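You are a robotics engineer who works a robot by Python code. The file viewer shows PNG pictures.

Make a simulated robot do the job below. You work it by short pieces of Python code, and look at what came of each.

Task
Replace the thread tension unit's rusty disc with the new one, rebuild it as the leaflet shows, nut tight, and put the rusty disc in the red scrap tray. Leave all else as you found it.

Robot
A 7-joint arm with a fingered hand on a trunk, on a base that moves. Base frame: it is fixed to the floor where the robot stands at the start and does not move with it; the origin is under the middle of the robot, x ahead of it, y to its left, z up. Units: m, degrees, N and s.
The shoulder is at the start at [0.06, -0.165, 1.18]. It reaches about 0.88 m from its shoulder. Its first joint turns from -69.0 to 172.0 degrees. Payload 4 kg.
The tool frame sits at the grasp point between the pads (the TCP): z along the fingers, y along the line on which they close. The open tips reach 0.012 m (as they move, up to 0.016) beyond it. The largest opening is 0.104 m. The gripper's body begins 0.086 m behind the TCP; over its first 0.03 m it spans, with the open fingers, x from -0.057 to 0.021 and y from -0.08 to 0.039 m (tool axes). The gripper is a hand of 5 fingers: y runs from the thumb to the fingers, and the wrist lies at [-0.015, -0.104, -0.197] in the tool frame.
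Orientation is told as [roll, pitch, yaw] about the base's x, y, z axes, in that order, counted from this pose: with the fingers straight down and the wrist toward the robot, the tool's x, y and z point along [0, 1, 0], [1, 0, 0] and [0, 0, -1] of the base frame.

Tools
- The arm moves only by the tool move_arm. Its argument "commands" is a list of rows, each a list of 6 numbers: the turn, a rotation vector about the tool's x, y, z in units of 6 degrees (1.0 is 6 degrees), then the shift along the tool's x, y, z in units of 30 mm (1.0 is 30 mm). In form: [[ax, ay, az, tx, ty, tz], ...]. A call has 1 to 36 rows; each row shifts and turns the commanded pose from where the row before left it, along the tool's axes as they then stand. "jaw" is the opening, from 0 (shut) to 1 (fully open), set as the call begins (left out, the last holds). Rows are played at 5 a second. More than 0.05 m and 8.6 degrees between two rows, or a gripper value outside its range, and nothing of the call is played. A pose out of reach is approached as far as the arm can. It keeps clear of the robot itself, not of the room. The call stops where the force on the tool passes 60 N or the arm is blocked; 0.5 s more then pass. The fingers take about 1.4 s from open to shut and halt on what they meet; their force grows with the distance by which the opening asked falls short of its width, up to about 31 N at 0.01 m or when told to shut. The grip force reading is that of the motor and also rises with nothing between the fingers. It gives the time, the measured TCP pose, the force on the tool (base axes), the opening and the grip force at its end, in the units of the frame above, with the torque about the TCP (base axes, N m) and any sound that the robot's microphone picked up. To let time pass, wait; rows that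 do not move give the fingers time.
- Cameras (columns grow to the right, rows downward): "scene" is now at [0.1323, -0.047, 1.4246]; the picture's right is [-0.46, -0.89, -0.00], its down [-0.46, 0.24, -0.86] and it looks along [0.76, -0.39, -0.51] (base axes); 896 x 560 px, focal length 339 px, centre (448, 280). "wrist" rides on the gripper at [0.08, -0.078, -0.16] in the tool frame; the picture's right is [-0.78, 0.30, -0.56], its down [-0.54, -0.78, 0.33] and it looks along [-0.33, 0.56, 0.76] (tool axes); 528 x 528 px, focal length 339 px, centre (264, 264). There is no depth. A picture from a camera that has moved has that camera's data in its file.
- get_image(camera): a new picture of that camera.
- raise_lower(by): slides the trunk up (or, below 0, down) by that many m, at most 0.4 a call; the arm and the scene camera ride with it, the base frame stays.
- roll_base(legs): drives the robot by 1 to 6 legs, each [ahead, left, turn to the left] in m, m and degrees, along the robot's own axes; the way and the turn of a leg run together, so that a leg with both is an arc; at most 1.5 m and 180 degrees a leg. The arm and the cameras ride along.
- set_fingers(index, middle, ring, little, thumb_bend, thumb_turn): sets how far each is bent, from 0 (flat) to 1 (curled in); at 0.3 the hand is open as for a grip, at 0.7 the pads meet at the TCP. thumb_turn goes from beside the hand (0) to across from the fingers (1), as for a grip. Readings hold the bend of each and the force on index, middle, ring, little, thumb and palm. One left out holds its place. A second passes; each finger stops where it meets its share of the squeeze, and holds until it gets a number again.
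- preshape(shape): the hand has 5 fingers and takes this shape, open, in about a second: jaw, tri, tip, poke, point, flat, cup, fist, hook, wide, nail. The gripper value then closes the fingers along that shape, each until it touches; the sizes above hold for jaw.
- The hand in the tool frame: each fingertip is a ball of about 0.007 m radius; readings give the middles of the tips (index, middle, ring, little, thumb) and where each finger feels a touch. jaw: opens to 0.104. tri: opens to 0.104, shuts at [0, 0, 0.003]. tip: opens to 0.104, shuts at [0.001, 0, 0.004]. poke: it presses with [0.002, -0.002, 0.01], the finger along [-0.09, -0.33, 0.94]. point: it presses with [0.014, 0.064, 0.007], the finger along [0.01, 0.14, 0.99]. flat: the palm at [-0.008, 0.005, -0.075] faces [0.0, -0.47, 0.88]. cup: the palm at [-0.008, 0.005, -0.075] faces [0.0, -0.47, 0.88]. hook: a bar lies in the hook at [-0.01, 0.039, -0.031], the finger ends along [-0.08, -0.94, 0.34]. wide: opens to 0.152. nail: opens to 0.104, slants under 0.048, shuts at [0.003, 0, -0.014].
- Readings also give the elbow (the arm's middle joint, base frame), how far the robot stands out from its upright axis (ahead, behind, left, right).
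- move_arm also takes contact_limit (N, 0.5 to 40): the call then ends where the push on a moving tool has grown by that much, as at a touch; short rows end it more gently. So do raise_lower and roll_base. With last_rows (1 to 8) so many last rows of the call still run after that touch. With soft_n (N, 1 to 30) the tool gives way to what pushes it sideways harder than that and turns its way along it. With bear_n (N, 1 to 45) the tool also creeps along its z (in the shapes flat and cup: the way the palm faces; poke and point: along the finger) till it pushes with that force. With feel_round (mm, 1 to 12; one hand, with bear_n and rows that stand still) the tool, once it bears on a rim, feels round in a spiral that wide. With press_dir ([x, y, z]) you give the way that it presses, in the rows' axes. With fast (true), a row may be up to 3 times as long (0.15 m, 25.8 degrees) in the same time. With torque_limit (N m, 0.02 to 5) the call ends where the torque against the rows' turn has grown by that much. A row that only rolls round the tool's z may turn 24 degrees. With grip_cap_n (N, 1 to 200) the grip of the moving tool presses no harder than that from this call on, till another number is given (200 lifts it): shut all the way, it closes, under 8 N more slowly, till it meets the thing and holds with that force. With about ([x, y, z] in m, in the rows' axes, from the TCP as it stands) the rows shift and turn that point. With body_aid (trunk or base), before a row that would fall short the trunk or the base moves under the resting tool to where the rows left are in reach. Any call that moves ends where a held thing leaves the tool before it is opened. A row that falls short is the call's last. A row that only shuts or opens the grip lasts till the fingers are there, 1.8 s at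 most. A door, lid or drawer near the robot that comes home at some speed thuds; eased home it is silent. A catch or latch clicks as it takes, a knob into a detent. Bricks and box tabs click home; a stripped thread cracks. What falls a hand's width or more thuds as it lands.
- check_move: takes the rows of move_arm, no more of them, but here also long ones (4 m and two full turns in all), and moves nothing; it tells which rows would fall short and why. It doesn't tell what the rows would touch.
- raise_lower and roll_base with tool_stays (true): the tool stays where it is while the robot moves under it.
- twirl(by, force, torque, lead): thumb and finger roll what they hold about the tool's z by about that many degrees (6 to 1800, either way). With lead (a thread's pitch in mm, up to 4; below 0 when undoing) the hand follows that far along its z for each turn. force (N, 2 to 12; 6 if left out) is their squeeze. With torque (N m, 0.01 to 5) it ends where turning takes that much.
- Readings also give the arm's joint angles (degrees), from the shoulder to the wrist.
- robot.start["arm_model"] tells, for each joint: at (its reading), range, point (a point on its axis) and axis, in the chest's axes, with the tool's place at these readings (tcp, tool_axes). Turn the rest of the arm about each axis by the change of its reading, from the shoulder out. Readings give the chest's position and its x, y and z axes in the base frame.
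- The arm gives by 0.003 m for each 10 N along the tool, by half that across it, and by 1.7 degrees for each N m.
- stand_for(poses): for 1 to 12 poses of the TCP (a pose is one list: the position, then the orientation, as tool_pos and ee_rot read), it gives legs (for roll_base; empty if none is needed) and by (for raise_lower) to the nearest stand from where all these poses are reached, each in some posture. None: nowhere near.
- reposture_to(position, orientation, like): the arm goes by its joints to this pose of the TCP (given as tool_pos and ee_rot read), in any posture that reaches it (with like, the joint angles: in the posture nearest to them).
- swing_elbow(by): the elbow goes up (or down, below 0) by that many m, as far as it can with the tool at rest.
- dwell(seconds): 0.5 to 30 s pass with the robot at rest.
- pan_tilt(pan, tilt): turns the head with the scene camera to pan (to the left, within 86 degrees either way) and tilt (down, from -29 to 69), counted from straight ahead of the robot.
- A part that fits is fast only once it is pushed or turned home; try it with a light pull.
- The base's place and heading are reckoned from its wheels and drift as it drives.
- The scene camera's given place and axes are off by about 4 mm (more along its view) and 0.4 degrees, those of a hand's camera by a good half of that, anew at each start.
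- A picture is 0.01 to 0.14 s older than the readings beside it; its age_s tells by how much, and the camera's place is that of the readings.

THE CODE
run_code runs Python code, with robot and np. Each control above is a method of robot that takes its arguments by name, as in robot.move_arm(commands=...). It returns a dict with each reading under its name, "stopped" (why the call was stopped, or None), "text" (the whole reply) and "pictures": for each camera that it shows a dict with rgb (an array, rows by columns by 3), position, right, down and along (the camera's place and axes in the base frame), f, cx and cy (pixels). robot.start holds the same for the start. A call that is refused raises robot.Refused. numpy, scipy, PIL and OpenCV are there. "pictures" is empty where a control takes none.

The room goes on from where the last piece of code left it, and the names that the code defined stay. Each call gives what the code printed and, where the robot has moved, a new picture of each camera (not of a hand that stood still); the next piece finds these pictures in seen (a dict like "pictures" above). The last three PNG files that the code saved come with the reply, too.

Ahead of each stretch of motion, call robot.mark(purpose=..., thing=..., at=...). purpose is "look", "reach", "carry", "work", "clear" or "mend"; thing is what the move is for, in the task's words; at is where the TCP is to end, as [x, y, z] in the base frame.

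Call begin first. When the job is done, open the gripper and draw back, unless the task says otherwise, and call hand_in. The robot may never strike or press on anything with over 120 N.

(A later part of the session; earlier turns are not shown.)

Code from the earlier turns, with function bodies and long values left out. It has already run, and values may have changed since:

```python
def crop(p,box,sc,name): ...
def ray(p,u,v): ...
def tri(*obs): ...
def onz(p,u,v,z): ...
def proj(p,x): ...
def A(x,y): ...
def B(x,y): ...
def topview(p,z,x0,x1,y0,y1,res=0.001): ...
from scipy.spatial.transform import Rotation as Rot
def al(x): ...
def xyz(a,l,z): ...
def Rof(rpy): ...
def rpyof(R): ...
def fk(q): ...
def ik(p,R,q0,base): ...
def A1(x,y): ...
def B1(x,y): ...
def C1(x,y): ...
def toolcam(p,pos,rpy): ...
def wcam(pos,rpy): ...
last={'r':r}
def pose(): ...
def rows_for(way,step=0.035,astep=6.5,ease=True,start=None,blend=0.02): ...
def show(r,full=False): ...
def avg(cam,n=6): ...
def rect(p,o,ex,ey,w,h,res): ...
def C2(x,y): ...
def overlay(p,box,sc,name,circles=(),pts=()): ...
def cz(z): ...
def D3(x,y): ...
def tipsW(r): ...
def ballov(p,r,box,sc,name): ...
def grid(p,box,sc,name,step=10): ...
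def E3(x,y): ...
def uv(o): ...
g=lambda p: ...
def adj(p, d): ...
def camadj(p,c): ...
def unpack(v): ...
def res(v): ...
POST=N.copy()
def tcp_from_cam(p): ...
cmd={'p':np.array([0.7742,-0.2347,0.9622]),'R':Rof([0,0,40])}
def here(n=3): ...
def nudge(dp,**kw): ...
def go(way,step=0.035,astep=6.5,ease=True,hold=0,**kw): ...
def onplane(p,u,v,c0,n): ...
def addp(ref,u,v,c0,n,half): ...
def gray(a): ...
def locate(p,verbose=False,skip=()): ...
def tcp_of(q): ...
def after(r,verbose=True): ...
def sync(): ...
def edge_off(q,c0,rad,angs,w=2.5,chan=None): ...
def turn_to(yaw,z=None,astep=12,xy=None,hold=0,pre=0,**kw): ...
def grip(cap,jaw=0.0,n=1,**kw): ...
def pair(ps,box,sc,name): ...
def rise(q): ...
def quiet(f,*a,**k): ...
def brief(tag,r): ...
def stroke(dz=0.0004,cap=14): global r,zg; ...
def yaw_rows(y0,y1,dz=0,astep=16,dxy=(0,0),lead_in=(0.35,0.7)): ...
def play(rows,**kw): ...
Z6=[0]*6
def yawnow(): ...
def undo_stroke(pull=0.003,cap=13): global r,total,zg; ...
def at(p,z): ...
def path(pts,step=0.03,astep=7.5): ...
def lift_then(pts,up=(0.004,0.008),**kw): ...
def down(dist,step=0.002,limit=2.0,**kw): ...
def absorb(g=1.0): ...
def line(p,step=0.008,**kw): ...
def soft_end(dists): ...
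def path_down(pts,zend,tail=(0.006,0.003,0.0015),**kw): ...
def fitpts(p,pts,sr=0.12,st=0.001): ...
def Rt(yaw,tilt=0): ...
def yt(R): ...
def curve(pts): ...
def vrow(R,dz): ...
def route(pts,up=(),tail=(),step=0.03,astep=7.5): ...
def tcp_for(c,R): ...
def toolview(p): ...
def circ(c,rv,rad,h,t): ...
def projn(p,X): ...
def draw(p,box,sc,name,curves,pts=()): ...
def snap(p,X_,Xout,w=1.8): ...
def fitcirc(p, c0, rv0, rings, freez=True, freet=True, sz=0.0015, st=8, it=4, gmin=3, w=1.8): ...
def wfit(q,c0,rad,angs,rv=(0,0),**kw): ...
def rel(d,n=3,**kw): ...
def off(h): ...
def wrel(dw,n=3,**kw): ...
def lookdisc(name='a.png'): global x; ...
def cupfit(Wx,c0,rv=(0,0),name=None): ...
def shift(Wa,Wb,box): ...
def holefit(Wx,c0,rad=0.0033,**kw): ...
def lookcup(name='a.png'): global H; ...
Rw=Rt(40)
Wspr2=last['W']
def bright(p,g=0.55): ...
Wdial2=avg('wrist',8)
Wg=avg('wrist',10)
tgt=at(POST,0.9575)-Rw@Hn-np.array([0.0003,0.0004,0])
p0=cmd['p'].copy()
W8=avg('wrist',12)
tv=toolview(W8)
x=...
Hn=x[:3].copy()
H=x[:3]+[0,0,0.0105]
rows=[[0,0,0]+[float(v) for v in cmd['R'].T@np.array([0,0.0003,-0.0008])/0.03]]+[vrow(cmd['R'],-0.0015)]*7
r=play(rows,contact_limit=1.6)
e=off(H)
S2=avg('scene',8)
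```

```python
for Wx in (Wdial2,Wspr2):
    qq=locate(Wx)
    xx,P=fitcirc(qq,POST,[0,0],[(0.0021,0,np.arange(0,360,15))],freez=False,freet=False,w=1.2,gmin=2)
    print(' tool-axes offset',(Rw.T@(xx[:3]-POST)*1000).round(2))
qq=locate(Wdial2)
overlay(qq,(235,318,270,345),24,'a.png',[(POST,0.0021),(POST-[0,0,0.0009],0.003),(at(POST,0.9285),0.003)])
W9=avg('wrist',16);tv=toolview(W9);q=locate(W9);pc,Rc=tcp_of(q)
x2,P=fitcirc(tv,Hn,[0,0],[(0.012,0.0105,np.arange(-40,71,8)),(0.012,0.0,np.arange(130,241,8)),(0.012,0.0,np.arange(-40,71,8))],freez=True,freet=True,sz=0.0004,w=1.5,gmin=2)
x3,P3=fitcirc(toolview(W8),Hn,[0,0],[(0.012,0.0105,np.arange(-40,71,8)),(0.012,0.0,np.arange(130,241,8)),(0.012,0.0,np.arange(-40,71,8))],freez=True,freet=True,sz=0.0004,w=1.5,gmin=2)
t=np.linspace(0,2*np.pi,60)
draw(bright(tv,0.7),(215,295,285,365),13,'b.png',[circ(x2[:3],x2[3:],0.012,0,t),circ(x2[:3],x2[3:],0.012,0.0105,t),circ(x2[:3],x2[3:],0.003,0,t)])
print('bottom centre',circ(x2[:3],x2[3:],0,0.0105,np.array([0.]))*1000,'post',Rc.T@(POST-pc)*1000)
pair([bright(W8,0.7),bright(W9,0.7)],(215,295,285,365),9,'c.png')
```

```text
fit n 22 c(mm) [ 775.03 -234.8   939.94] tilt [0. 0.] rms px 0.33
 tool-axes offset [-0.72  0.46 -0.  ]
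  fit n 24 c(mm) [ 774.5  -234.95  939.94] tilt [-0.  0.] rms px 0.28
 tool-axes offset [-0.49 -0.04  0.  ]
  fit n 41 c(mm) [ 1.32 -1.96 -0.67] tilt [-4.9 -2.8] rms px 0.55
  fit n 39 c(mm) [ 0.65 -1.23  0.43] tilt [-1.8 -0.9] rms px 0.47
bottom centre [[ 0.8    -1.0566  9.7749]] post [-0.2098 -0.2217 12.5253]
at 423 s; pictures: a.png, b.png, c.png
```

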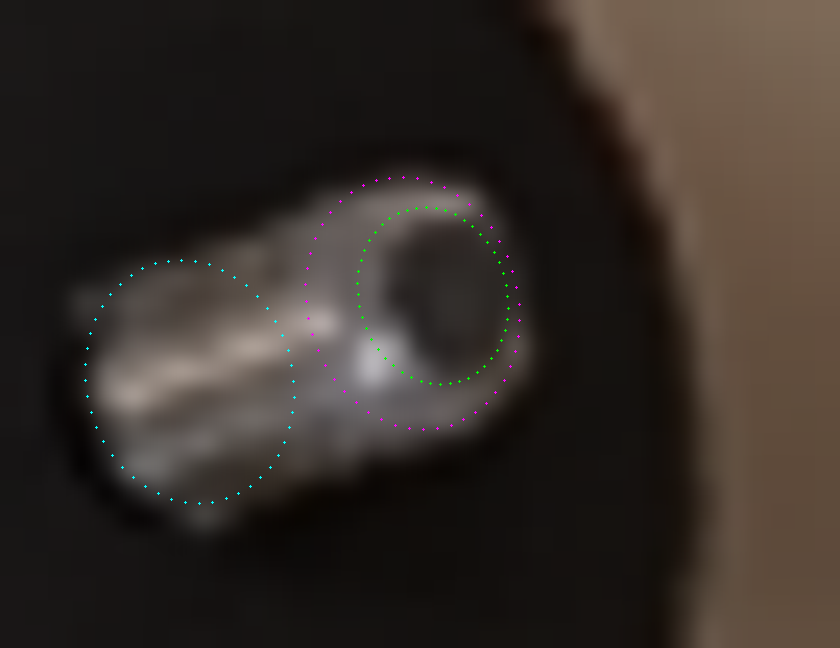

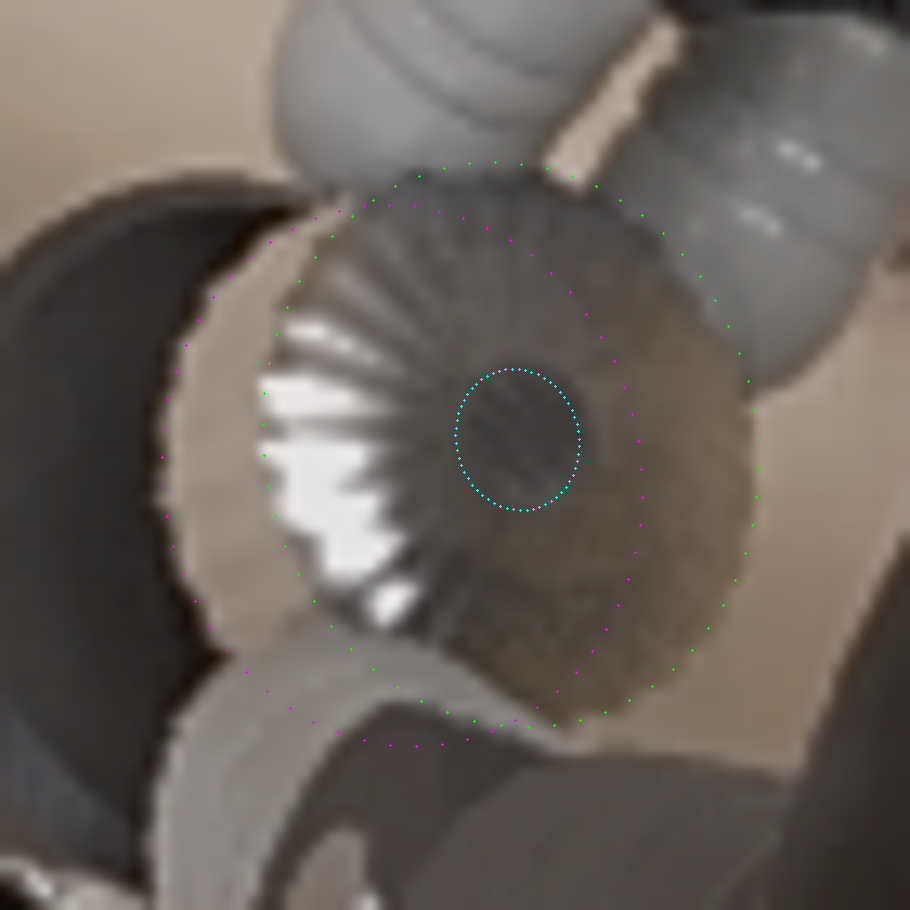

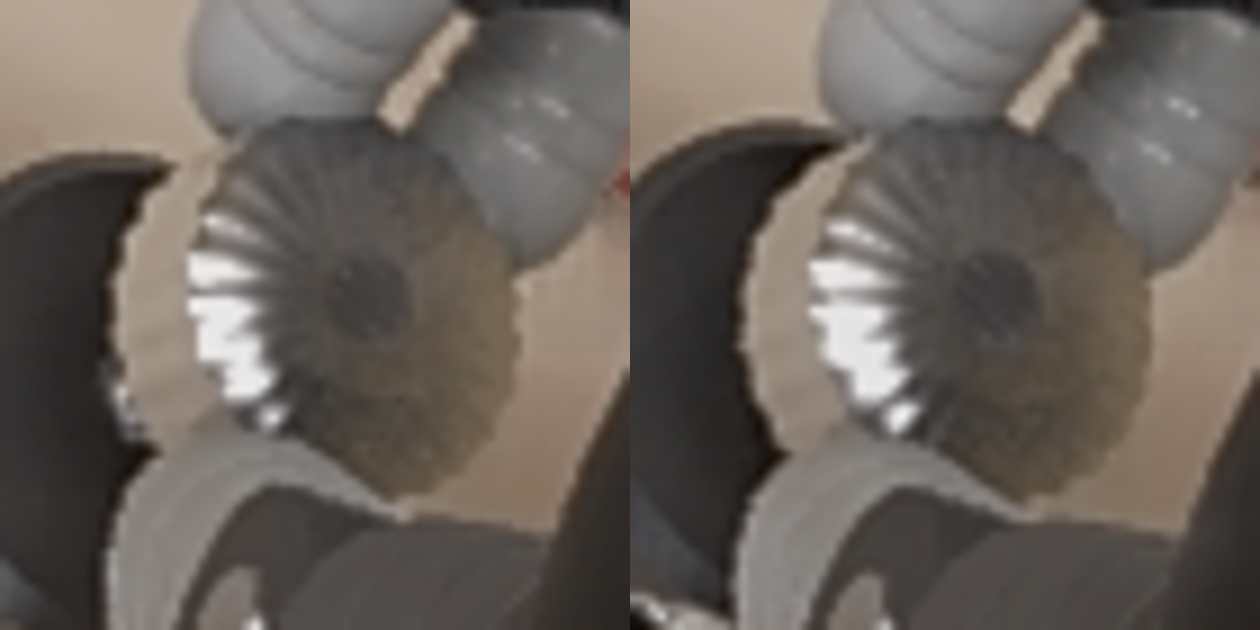

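```python
POST2=POST+Rw@np.array([-0.0006,0.0002,0]);Hb=np.array([-0.0005,-0.0005,0.0125])
def offt():
    e=Hb-last['R'].T@(POST2-last['p']);print('  hole - post, tool axes (mm)',(e*1000).round(2));return e
e=offt()
r=rel([-0.0005,0.0006,-0.0002],n=2);e=offt()
if np.hypot(*e[:2])<0.0005:
    r=down(0.009,0.001,2.2);e=offt()
overlay(bright(toolview(last['W']),0.7),(200,285,300,385),9,'b.png',[(Hn,0.003),(Hn,0.012),(Hn+[0,0,0.0105],0.012)],[last['R'].T@(POST2-last['p'])])
```

```text
hole - post, tool axes (mm) [ 0.31 -0.47 -0.02]
{'time': 423.3, 'stopped': None, 'tool_pos': [0.7745, -0.2339, 0.9526], 'ee_rot': [0.2, 0.0, 40.2], 'wrist_force': [0.2, 0.3, 0.1], 'moment': [0.01, 0.01, 0.0], 'width': 0.0182, 'grasp_force': 7.1, 'finger forces': [3.7, 3.5, 0.0, 0.1, 6.1, 0.1], 'joint angles': [-47.2, 131.0, 49.2, 111.7, 91.3, -43.3, 36.6]} tips [0.0089, 0.0126, 0.0036] [-0.0001, -0.0192, 0.003]
  >> ['touch: [[0.0064, 0.0086, 0.004], [-0.0063, 0.0099, 0.0045], -, -, [-0.0001, -0.0128, 0.0034]]', "joints allow a turn about the tool's z of: [80.0, -100.0]"]
  used [0, 1, 2, 3, 4, 5, 6, 7, 8, 9, 10, 11, 12, 13, 14, 15, 16, 17, 18, 19] corr [0.11 0.06 0.07] [ 0.6  0.4 -0.8] rms 0.03906848936662924
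  cmd [ 0.7744 -0.234   0.9527] vis [ 0.7743 -0.2342  0.9526] read-cmd [ 0.1  0.1 -0.1] vis-cmd [-0.1 -0.3 -0. ] [ 0.18  0.12 40.17] post in tool [-0.2 -0.2 12.7]
  hole - post, tool axes (mm) [ 0.34 -0.49 -0.2 ]
at 423 s; pictures: scene, wrist, b.png
```

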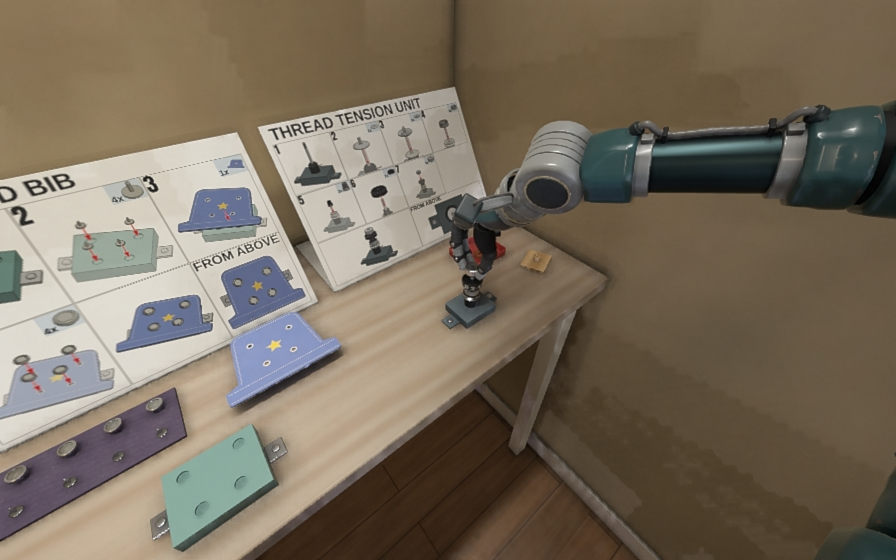

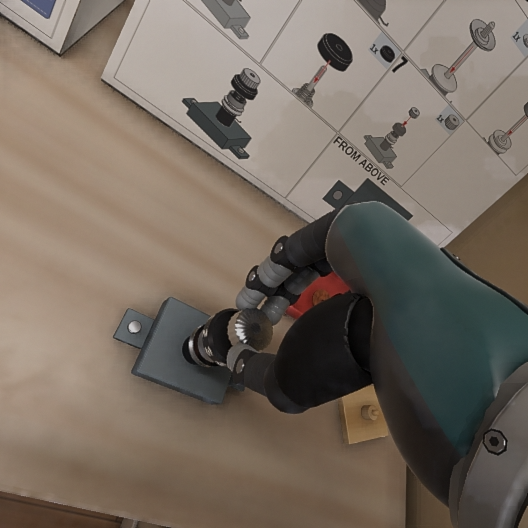

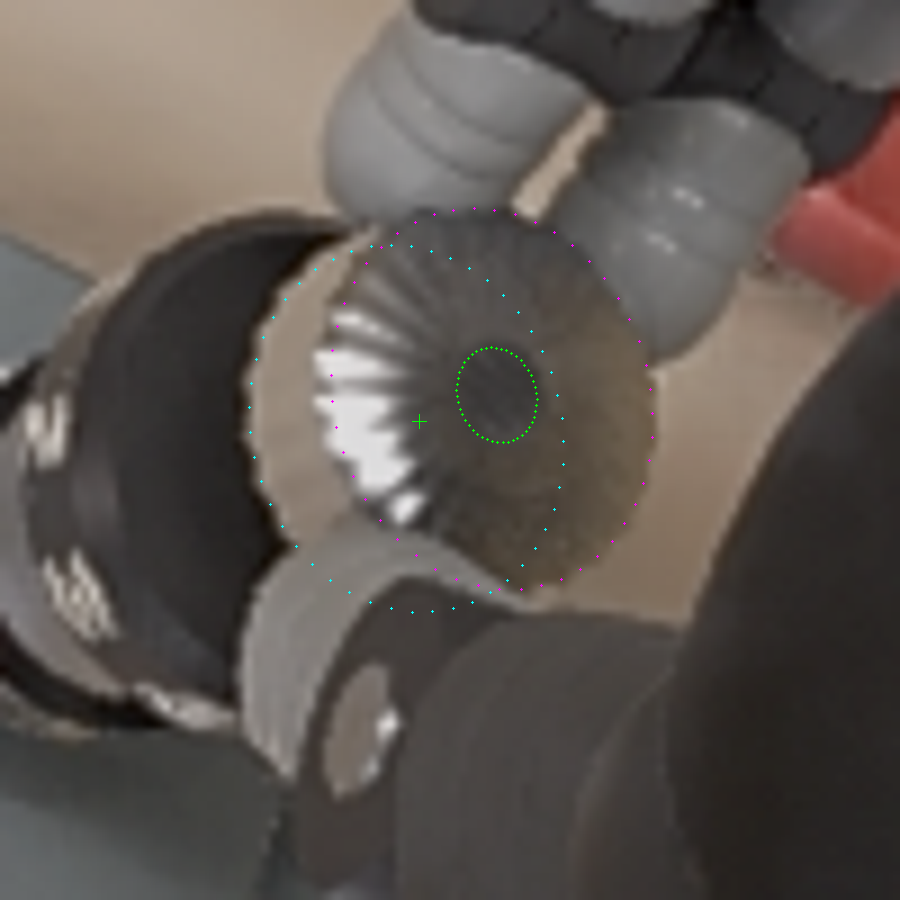

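```python
r=play([[0,0,0,-0.0003/0.03,0.0005/0.03,0],Z6]);show(r);after(r);e=offt()
if np.hypot(*e[:2])<0.00045:
    r=down(0.009,0.001,2.2);e=offt()
overlay(bright(toolview(last['W']),0.7),(200,285,300,385),9,'b.png',[(Hn,0.003),(Hn,0.012),(Hn+[0,0,0.0105],0.012)],[last['R'].T@(POST2-last['p'])])
```

```text
{'time': 424.0, 'stopped': None, 'tool_pos': [0.7748, -0.2337, 0.9523], 'ee_rot': [0.2, 0.1, 40.2], 'wrist_force': [0.1, 0.0, 0.5], 'moment': [-0.01, 0.01, -0.02], 'width': 0.0181, 'grasp_force': 7.4, 'finger forces': [3.8, 3.4, 0.0, 0.1, 6.3, 0.0], 'joint angles': [-47.3, 131.1, 49.2, 111.6, 91.3, -43.2, 36.6]} tips [0.0089, 0.0126, 0.0036] [-0.0001, -0.0192, 0.003]
  >> ['touch: [[0.0065, 0.0089, 0.0044], [-0.006, 0.0087, 0.0041], -, -, [0.0006, -0.0132, 0.0028]]', "joints allow a turn about the tool's z of: [80.0, -100.0]"]
  used [0, 1, 2, 3, 4, 5, 6, 7, 8, 9, 10, 11, 12, 13, 14, 15, 16, 17, 18, 19] corr [0.11 0.04 0.06] [ 0.5  0.5 -0.9] rms 0.04207069602858187
  cmd [ 0.775  -0.2339  0.9527] vis [ 0.7745 -0.234   0.9523] read-cmd [-0.2  0.2 -0.4] vis-cmd [-0.4 -0.1 -0.4] [ 0.18  0.12 40.16] post in tool [-0.2 -0.6 12.4]
  hole - post, tool axes (mm) [ 0.34 -0.13  0.14]
{'time': 426.2, 'stopped': "stopped in row 9: the force on the tool changed by as much as was asked; the commanded pose now lies on the row's line, as far along as the tool got", 'tool_pos': [0.7759, -0.2344, 0.9477], 'ee_rot': [0.2, 0.1, 40.2], 'wrist_force': [1.0, -0.9, -1.8], 'moment': [-0.03, 0.03, -0.02], 'width': 0.0181, 'grasp_force': 6.7, 'finger forces': [3.4, 3.8, 0.1, 0.0, 6.4, 0.1], 'joint angles': [-47.8, 131.3, 48.7, 111.8, 90.4, -42.5, 37.3]} tips [0.0089, 0.0126, 0.0036] [-0.0001, -0.0192, 0.003]
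  >> ['touch: [[0.0056, 0.009, 0.0043], [-0.0061, 0.01, 0.0042], -, -, [0.0005, -0.0122, 0.003]]', "joints allow a turn about the tool's z of: [80.0, -100.0]", "stopped in row 9: the force on the tool changed by as much as was asked; the commanded pose now lies on the row's line, as far along as the tool got"]
  used [0, 1, 2, 3, 4, 5, 6, 7, 8, 9, 10, 11, 12, 13, 14, 15, 16, 17, 18, 19] corr [0.07 0.03 0.05] [-0.1  1.  -0. ] rms 0.03662972272211021
  cmd [ 0.775  -0.2339  0.9437] vis [ 0.7751 -0.2336  0.9462] read-cmd [ 0.9 -0.5  4. ] vis-cmd [0.1 0.3 2.5] [ 0.19  0.13 40.18] post in tool [-0.2 -1.3  6.3]
  hole - post, tool axes (mm) [0.27 0.56 6.21]
at 426 s; pictures: scene, wrist, b.png
```

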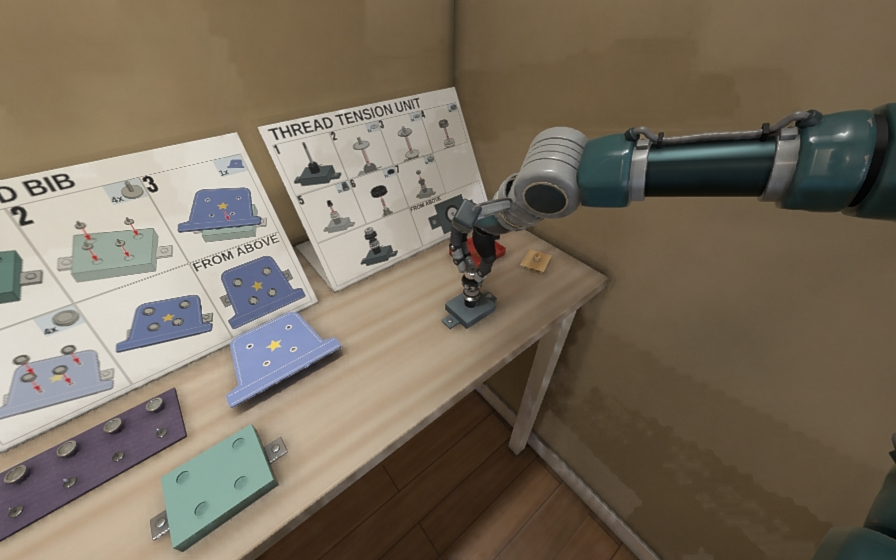

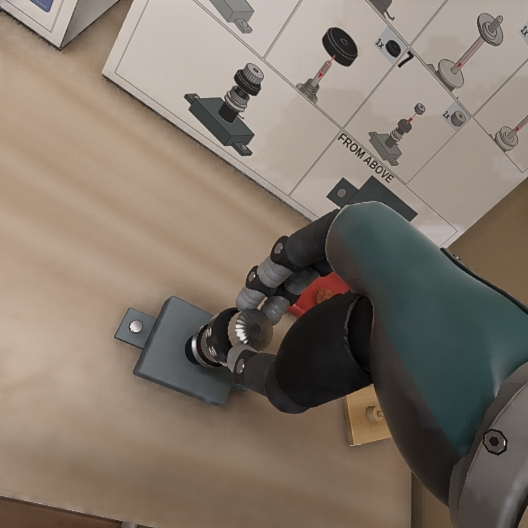

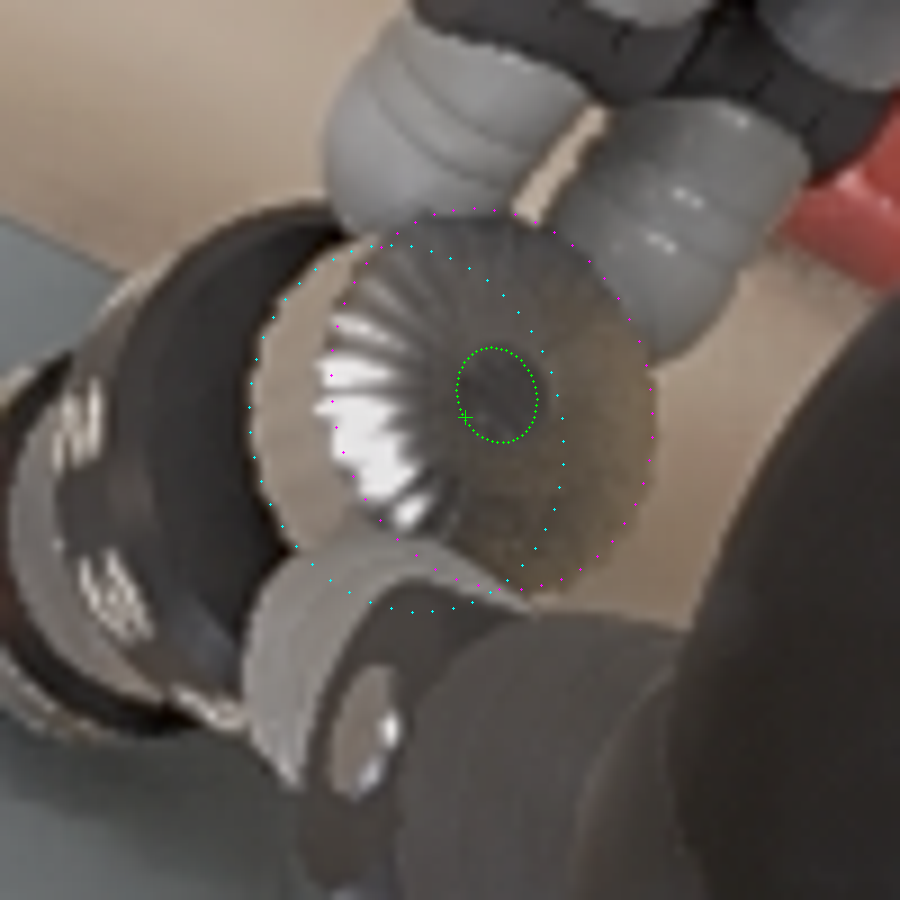

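```python
Hc=np.array([-0.0005,-0.0010,0])
PC=(cmd['p']+cmd['R']@Hc)[:2].copy();print('axis in cmd frame',PC)
def spin_rows(y1,z1,astep=14,lead_in=(0.4,0.75),axis=None):
    axis=PC if axis is None else axis
    y0=yawnow();n=int(np.ceil(abs(y1-y0)/astep))+1
    w=np.ones(n);w[:len(lead_in)]=lead_in;w[-1]=0.5;w=np.cumsum(w/w.sum())
    p0=cmd['p'].copy();R0=cmd['R'].copy();a0=(p0+R0@Hc)[:2];pp,Rp=p0,R0;rows=[]
    for f in w:
        Rn=Rot.from_euler('z',f*(y1-y0),degrees=True).as_matrix()@R0
        pn=np.r_[a0+f*(axis-a0)-(Rn@Hc)[:2],p0[2]+f*(z1-p0[2])]
        rv=np.degrees(Rot.from_matrix(Rp.T@Rn).as_rotvec())
        rows.append([float(v) for v in np.r_[rv/6,Rp.T@(pn-pp)/0.03]]);pp,Rp=pn,Rn
    return rows
def resync(r):
    if r['stopped']:
        Rn=Rot.from_euler('z',r['ee_rot'][2]-0.2-yawnow(),degrees=True).as_matrix()@cmd['R']
        cmd['p']=np.r_[PC-(Rn@Hc)[:2],r['tool_pos'][2]];cmd['R']=Rn
print(robot.check_move(commands=[[0,0,10,0,0,0],[0,0,-118/6,0,0,0],[0,0,118/6,0,0,0]])['text'][:600])
robot.mark(purpose='work',thing='nut',at=[0.7742,-0.2345,0.941])
Wn0=avg('wrist',6);qn0=locate(Wn0)
r=play(spin_rows(-20,cmd['p'][2]-0.0008,astep=12)+[Z6,Z6],torque_limit=0.12);show(r);resync(r)
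total=60
W1=avg('wrist',6)
pair([bright(Wn0,0.7),bright(W1,0.7)],(195,280,295,380),6.5,'a.png')
```

```text
axis in cmd frame [ 0.7745 -0.2349]
every row is in reach
fingertips at the last pose, as now bent (base frame): [[0.791, -0.23, 0.942], [0.786, -0.246, 0.942], [0.763, -0.256, 1.012], [0.757, -0.267, 1.017], [0.758, -0.228, 0.943]]
{'time': 428.2, 'stopped': None, 'tool_pos': [0.7759, -0.2358, 0.9452], 'ee_rot': [-0.2, -0.2, -20.1], 'wrist_force': [0.4, -1.7, -1.1], 'moment': [0.01, 0.01, -0.01], 'width': 0.0162, 'grasp_force': 7.1, 'finger forces': [3.4, 4.1, 0.0, 0.0, 6.3, 0.0], 'joint angles': [-50.8, 147.0, 53.1, 111.2, 79.3, -77.5, 109.0]} tips [0.0089, 0.0126, 0.0036] [-0.0001, -0.0192, 0.003]
  >> ['mean force: [0.16, -2.37, -0.17]', 'touch: [[0.006, 0.0092, 0.0051], [-0.006, 0.0096, 0.0041], -, -, [0.0, -0.0137, 0.0027]]', "joints allow a turn about the tool's z of: [20.0, -160.0]"]
at 428 s; pictures: scene, wrist, a.png
```

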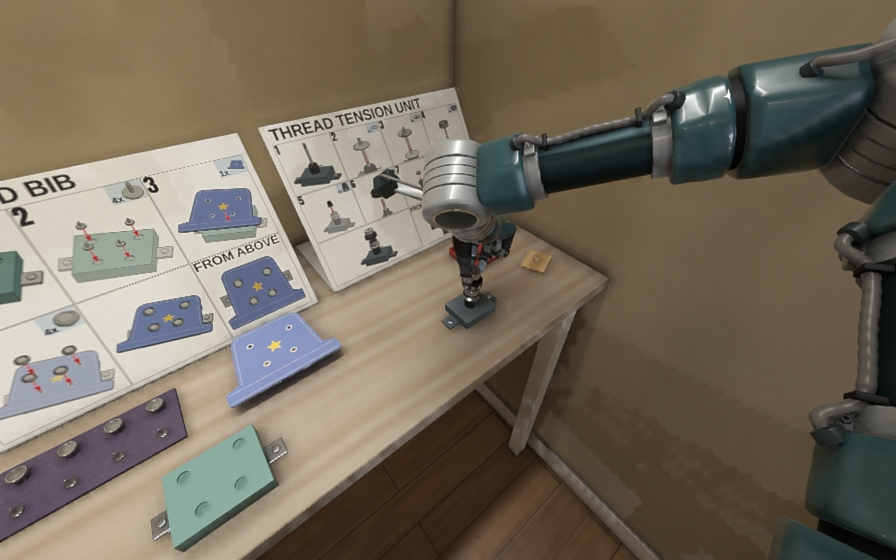

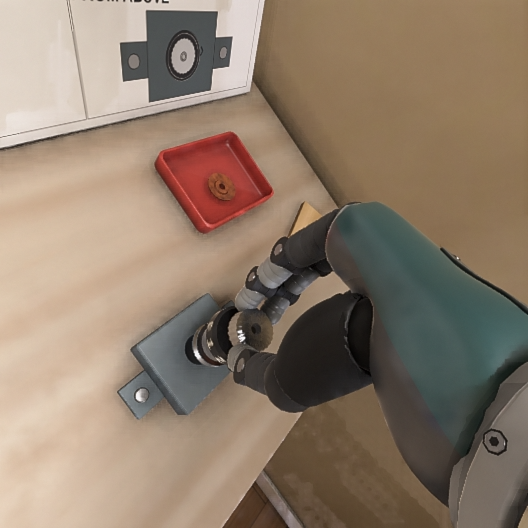

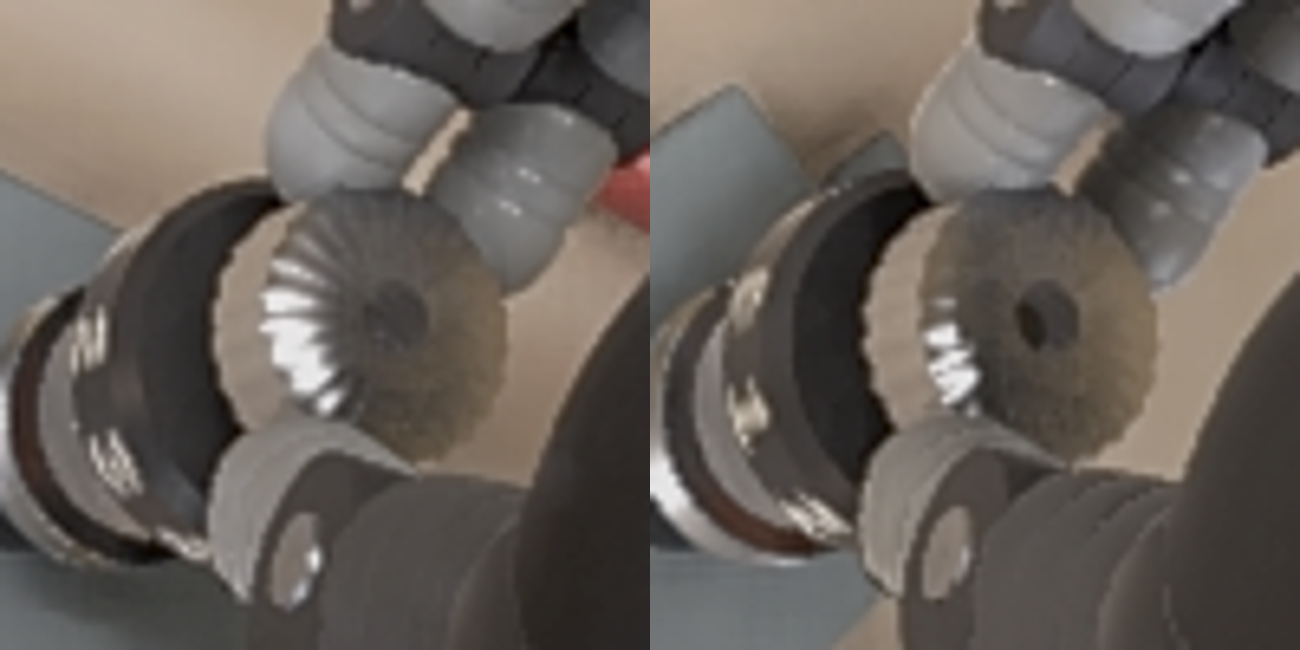

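```python
zg=cmd['p'][2];print('zg',zg);PC=PC+np.array([0,-0.0003])
def back(y=98):
    global r
    r=play([Z6]+spin_rows(y,zg,astep=20),jaw=0.33)
    Wb=avg('wrist',3);pb=(np.array(r['tool_pos'])+tcp_from_cam(Wb)[0])/2
    print('back: err',((pb-cmd['p'])*1000).round(1),'F',r['wrist_force'],'ff',r['finger forces'],r['stopped']);return Wb,pb-cmd['p']
def tight(cap=8,tl=0.12,astep=14,y=-20):
    global r,zg,total
    y0=yawnow()
    r=play([Z6]+spin_rows(y,zg-0.0003,astep=astep),jaw=0,grip_cap_n=cap,torque_limit=tl);resync(r)
    total+=y0-yawnow();zg-=(y0-yawnow())/360*0.001
    print('turn: t',r['time'],'total',round(total),'pos',r['tool_pos'],'yaw',r['ee_rot'][2],'F',r['wrist_force'],'M',r['moment'],'ff',r['finger forces'],r['stopped'],[l for l in r['text'].split('\n') if l.startswith(('touch','sound','heard'))])
    return avg('wrist',3)
Wb,eb=back()
Wt=tight()
tshots=[W1,Wt];bshots=[Wb]
pair([bright(Wb,0.7),bright(Wt,0.7)],(195,280,295,380),6.5,'a.png')
```

```text
zg 0.9461630450560508
back: err [ 0.4 -0.3 -0.4] F [-0.3, 0.3, -0.1] ff [0.0, 0.0, 0.0, 0.1, 0.1, 0.0] None
turn: t 434.8 total 178 pos [0.7766, -0.2356, 0.9451] yaw -19.9 F [2.5, -0.7, 0.1] M [-0.01, 0.01, 0.04] ff [5.9, 5.1, 0.0, 0.1, 6.9, 0.0] None ['touch: [[0.0071, 0.0085, 0.0044], [-0.0057, 0.0092, 0.0041], -, -, [0.0001, -0.0151, 0.0025]]']
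at 435 s; pictures: scene, wrist, a.png
```

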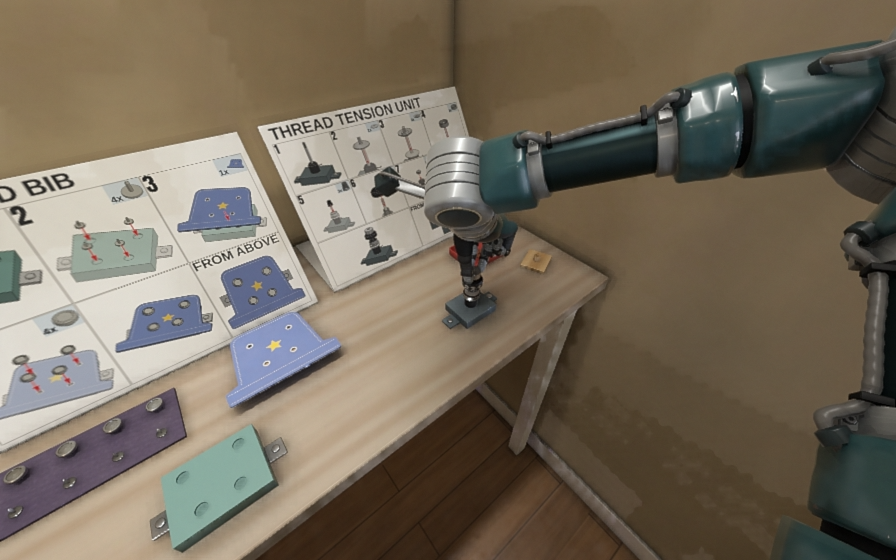

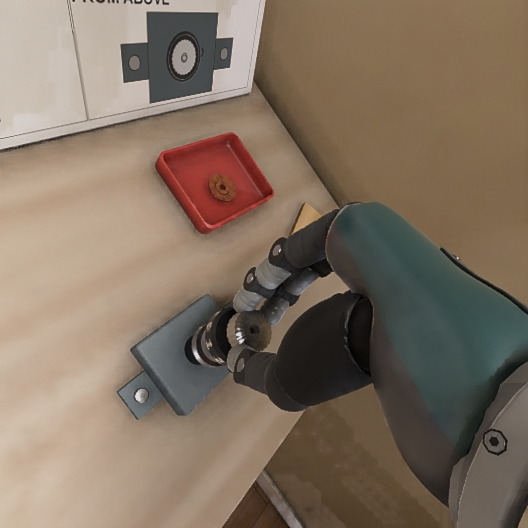

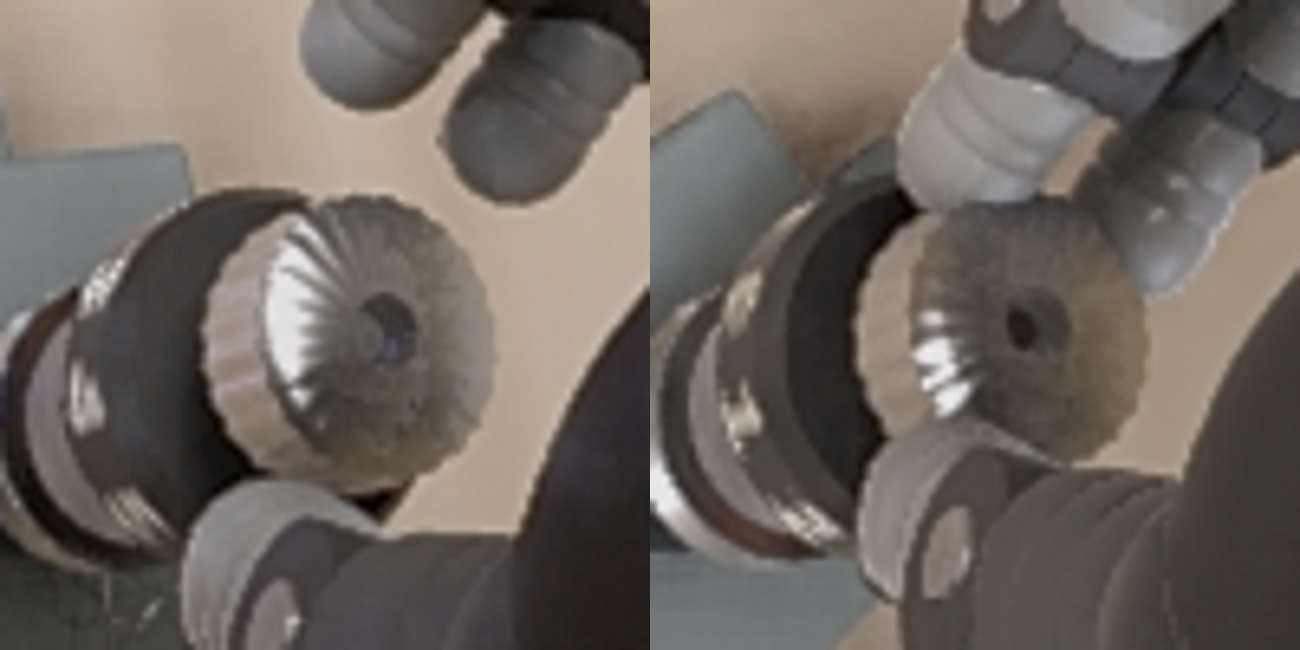

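```python
zg-=0.001
for k in range(4):
    Wb,eb=back();bshots.append(Wb)
    if r['stopped'] or max(r['finger forces'])>1.5: break
    Wt=tight();tshots.append(Wt)
    if r['stopped'] or np.linalg.norm(r['wrist_force'])>7 or r['finger forces'][4]<3: break
pair([bright(w,0.7) for w in tshots[1::2]],(205,290,285,370),6,'a.png')
pair([bright(w,0.7) for w in bshots[::2]],(205,290,285,370),6,'b.png')
```

```text
back: err [ 0.   0.2 -0.5] F [-0.3, 0.1, 0.3] ff [0.0, 0.1, 0.0, 0.0, 0.1, 0.0] None
turn: t 441.1 total 296 pos [0.7776, -0.2333, 0.9441] yaw -20.0 F [2.7, -0.6, 0.0] M [0.02, -0.01, 0.03] ff [5.1, 4.7, 0.1, 0.0, 6.4, 0.0] None ['touch: [[0.0058, 0.008, 0.0034], [-0.0082, 0.0088, 0.0041], -, -, [-0.001, -0.0143, 0.0029]]']
back: err [ 0.3 -0.2  0.5] F [0.2, -1.0, -0.4] ff [0.0, 0.0, 0.0, 0.0, 0.1, 0.0] None
turn: t 447.5 total 414 pos [0.7758, -0.235, 0.9437] yaw -19.9 F [2.3, -3.9, 0.4] M [-0.02, 0.0, 0.04] ff [4.5, 6.0, 0.0, 0.0, 6.0, 0.0] None ['touch: [[0.0075, 0.0076, 0.0046], [-0.0053, 0.0107, 0.0041], -, -, [-0.0007, -0.013, 0.0027]]']
back: err [ 0.3 -0.1 -0.2] F [0.6, 0.3, -0.5] ff [0.0, 0.0, 0.0, 0.0, 0.1, 0.0] None
turn: t 454.8 total 532 pos [0.7779, -0.2357, 0.9439] yaw -20.2 F [3.0, -2.1, -0.3] M [0.02, 0.0, 0.01] ff [6.0, 5.5, 0.0, 0.1, 6.5, 0.1] None ['touch: [[0.0053, 0.007, 0.0049], [-0.0053, 0.0093, 0.0037], -, -, [0.0002, -0.0139, 0.0022]]']
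back: err [ 0.1  1.4 -0.1] F [0.8, 1.0, -0.6] ff [0.0, 0.0, 0.0, 0.1, 0.0, 0.0] None
turn: t 461.8 total 650 pos [0.7781, -0.2355, 0.9445] yaw -20.1 F [4.9, -1.8, -0.5] M [-0.04, -0.02, 0.01] ff [5.0, 5.8, 0.0, 0.0, 4.9, 0.0] None ['touch: [[0.0064, 0.0082, 0.0035], [-0.0069, 0.0083, 0.0038], -, -, [0.0008, -0.0142, 0.0029]]']
at 462 s; pictures: scene, wrist, a.png, b.png
```

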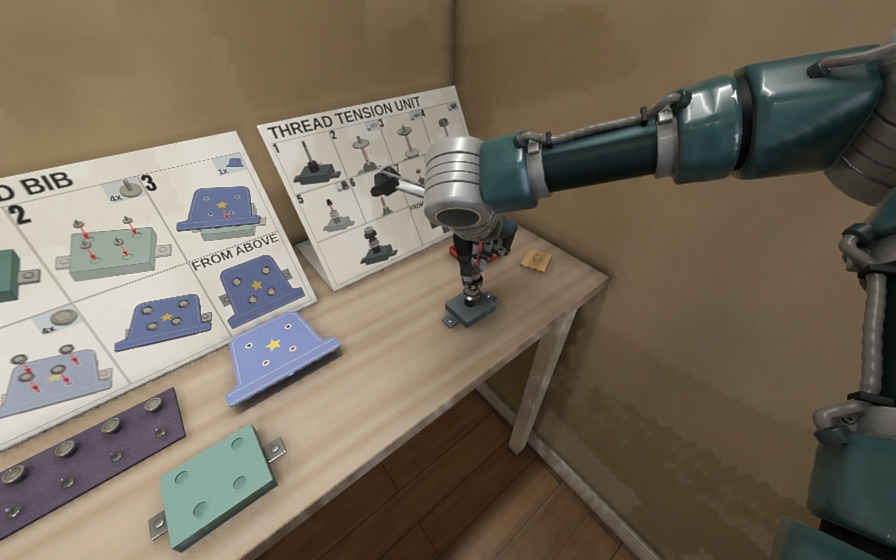

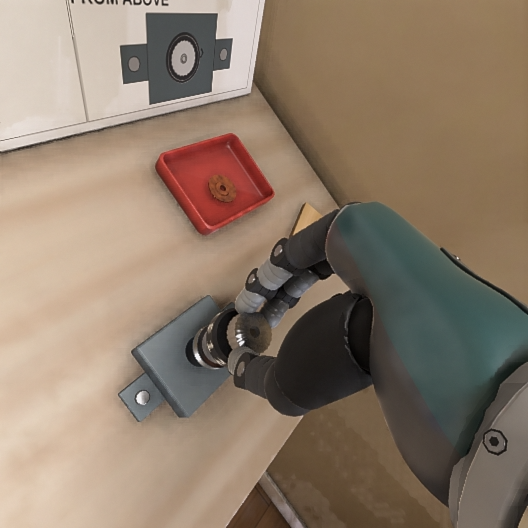

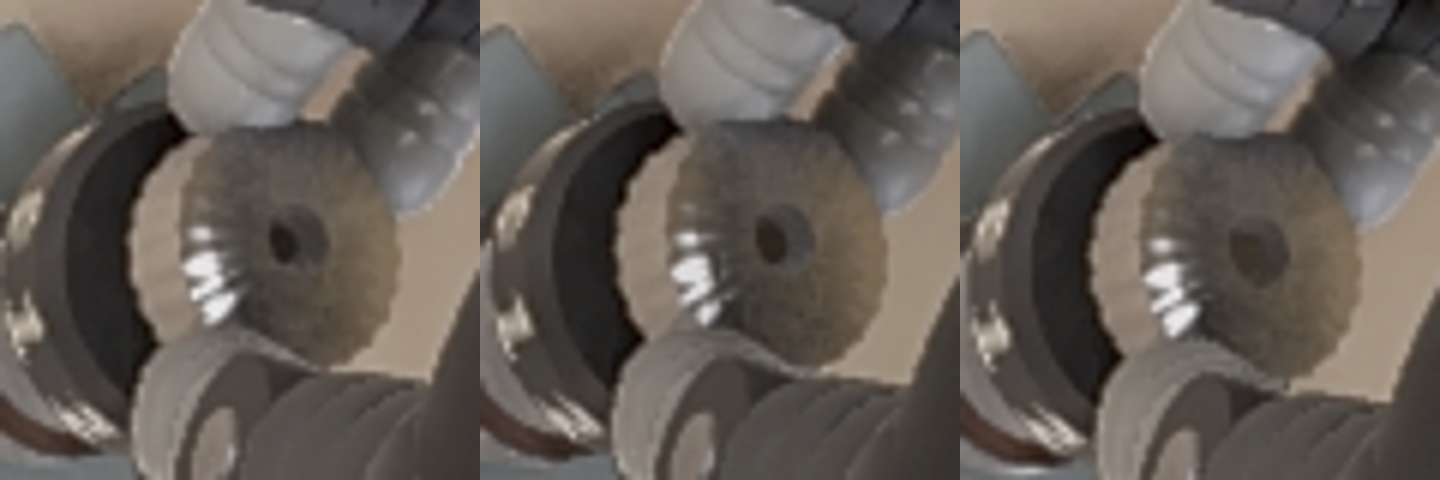

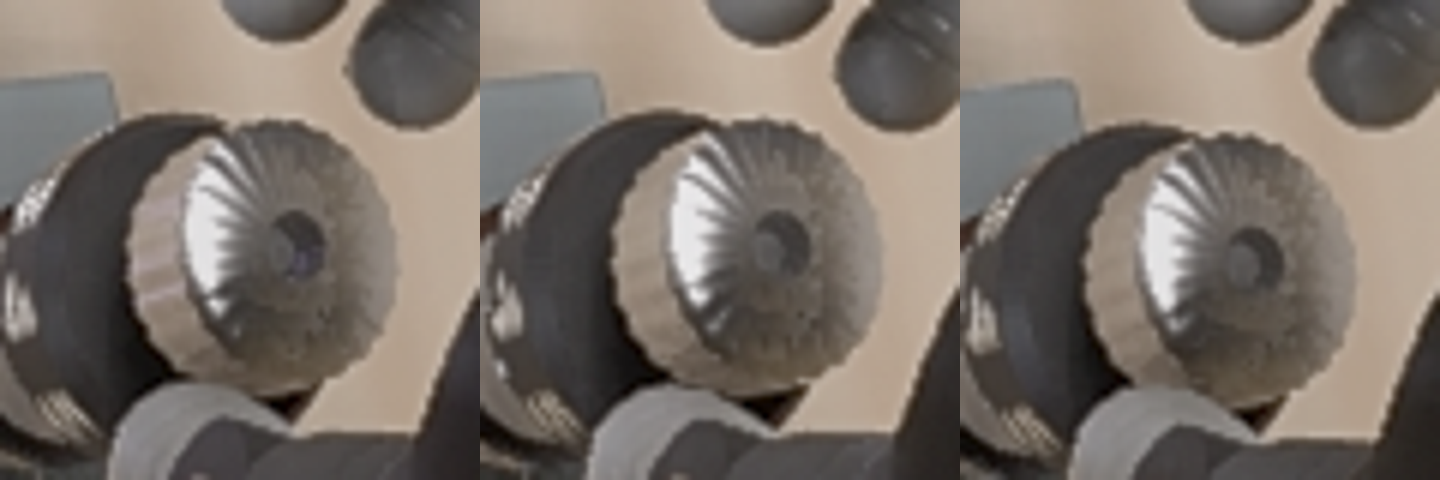

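```python
zg-=0.0006;PC=PC+np.array([-0.0002,-0.0004])
for k in range(5):
    Wb,eb=back();bshots.append(Wb)
    if r['stopped'] or max(r['finger forces'])>1.5: break
    Wt=tight();tshots.append(Wt)
    if r['stopped'] or np.linalg.norm(r['wrist_force'])>8 or r['finger forces'][4]<3 or abs(r['moment'][2])>0.08: break
print(zg)
pair([bright(w,0.7) for w in tshots[-5::2]],(205,290,285,370),6,'a.png')
pair([bright(w,0.7) for w in bshots[-5::2]],(205,290,285,370),6,'b.png')
```

```text
back: err [0.1 2.6 0.5] F [0.1, -0.1, -0.5] ff [0.1, 0.0, 0.1, 0.0, 0.0, 0.0] None
turn: t 469.2 total 768 pos [0.7785, -0.2339, 0.9431] yaw -20.0 F [5.9, 0.5, 0.3] M [-0.02, -0.04, 0.01] ff [4.6, 6.7, 0.1, 0.0, 4.7, 0.1] None ['touch: [[0.0057, 0.0066, 0.0036], [-0.0072, 0.0092, 0.0046], -, -, [-0.0016, -0.0156, 0.0027]]']
back: err [ 0.5  2.8 -0.4] F [-0.3, -0.4, -0.2] ff [0.0, 0.0, 0.1, 0.1, 0.0, 0.1] None
turn: t 476.6 total 886 pos [0.779, -0.2344, 0.9433] yaw -20.0 F [5.1, -1.9, 0.2] M [-0.02, -0.06, 0.02] ff [4.4, 6.8, 0.0, 0.1, 5.2, 0.0] None ['touch: [[0.0053, 0.0065, 0.0043], [-0.0083, 0.0096, 0.0048], -, -, [-0.0013, -0.0148, 0.0026]]']
back: err [0.3 2.8 1.1] F [0.4, 0.0, -0.6] ff [0.1, 0.1, 0.1, 0.1, 0.0, 0.1] None
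turn: t 484.2 total 1004 pos [0.7773, -0.2345, 0.9439] yaw -20.3 F [6.4, -4.2, -0.2] M [-0.02, -0.09, 0.02] ff [7.1, 6.3, 0.1, 0.0, 5.4, 0.0] None ['touch: [[0.0064, 0.0067, 0.0046], [-0.0065, 0.0088, 0.0034], -, -, [-0.0009, -0.0138, 0.0022]]']
back: err [0.9 2.2 2.1] F [0.5, 0.3, 0.2] ff [0.1, 0.0, 0.0, 0.0, 0.0, 0.0] None
turn: t 492.4 total 1122 pos [0.7778, -0.2348, 0.9438] yaw -20.5 F [5.1, -4.9, -0.3] M [-0.03, -0.02, 0.02] ff [4.9, 8.0, 0.0, 0.0, 6.0, 0.1] None ['touch: [[0.0064, 0.0078, 0.0038], [-0.0073, 0.0088, 0.0041], -, -, [0.0005, -0.0139, 0.0032]]']
back: err [-1.3  3.4  2.8] F [-1.1, 0.1, 0.0] ff [0.1, 0.0, 0.0, 0.0, 0.0, 0.1] None
turn: t 500.1 total 1240 pos [0.7784, -0.2345, 0.9442] yaw -20.2 F [5.5, -1.5, -0.1] M [-0.03, -0.04, 0.02] ff [5.5, 8.0, 0.0, 0.0, 6.6, 0.0] None ['touch: [[0.0066, 0.0065, 0.0035], [-0.0069, 0.0084, 0.0045], -, -, [-0.0005, -0.0148, 0.0033]]']
0.9412852672782726
at 500 s; pictures: scene, wrist, a.png, b.png
```

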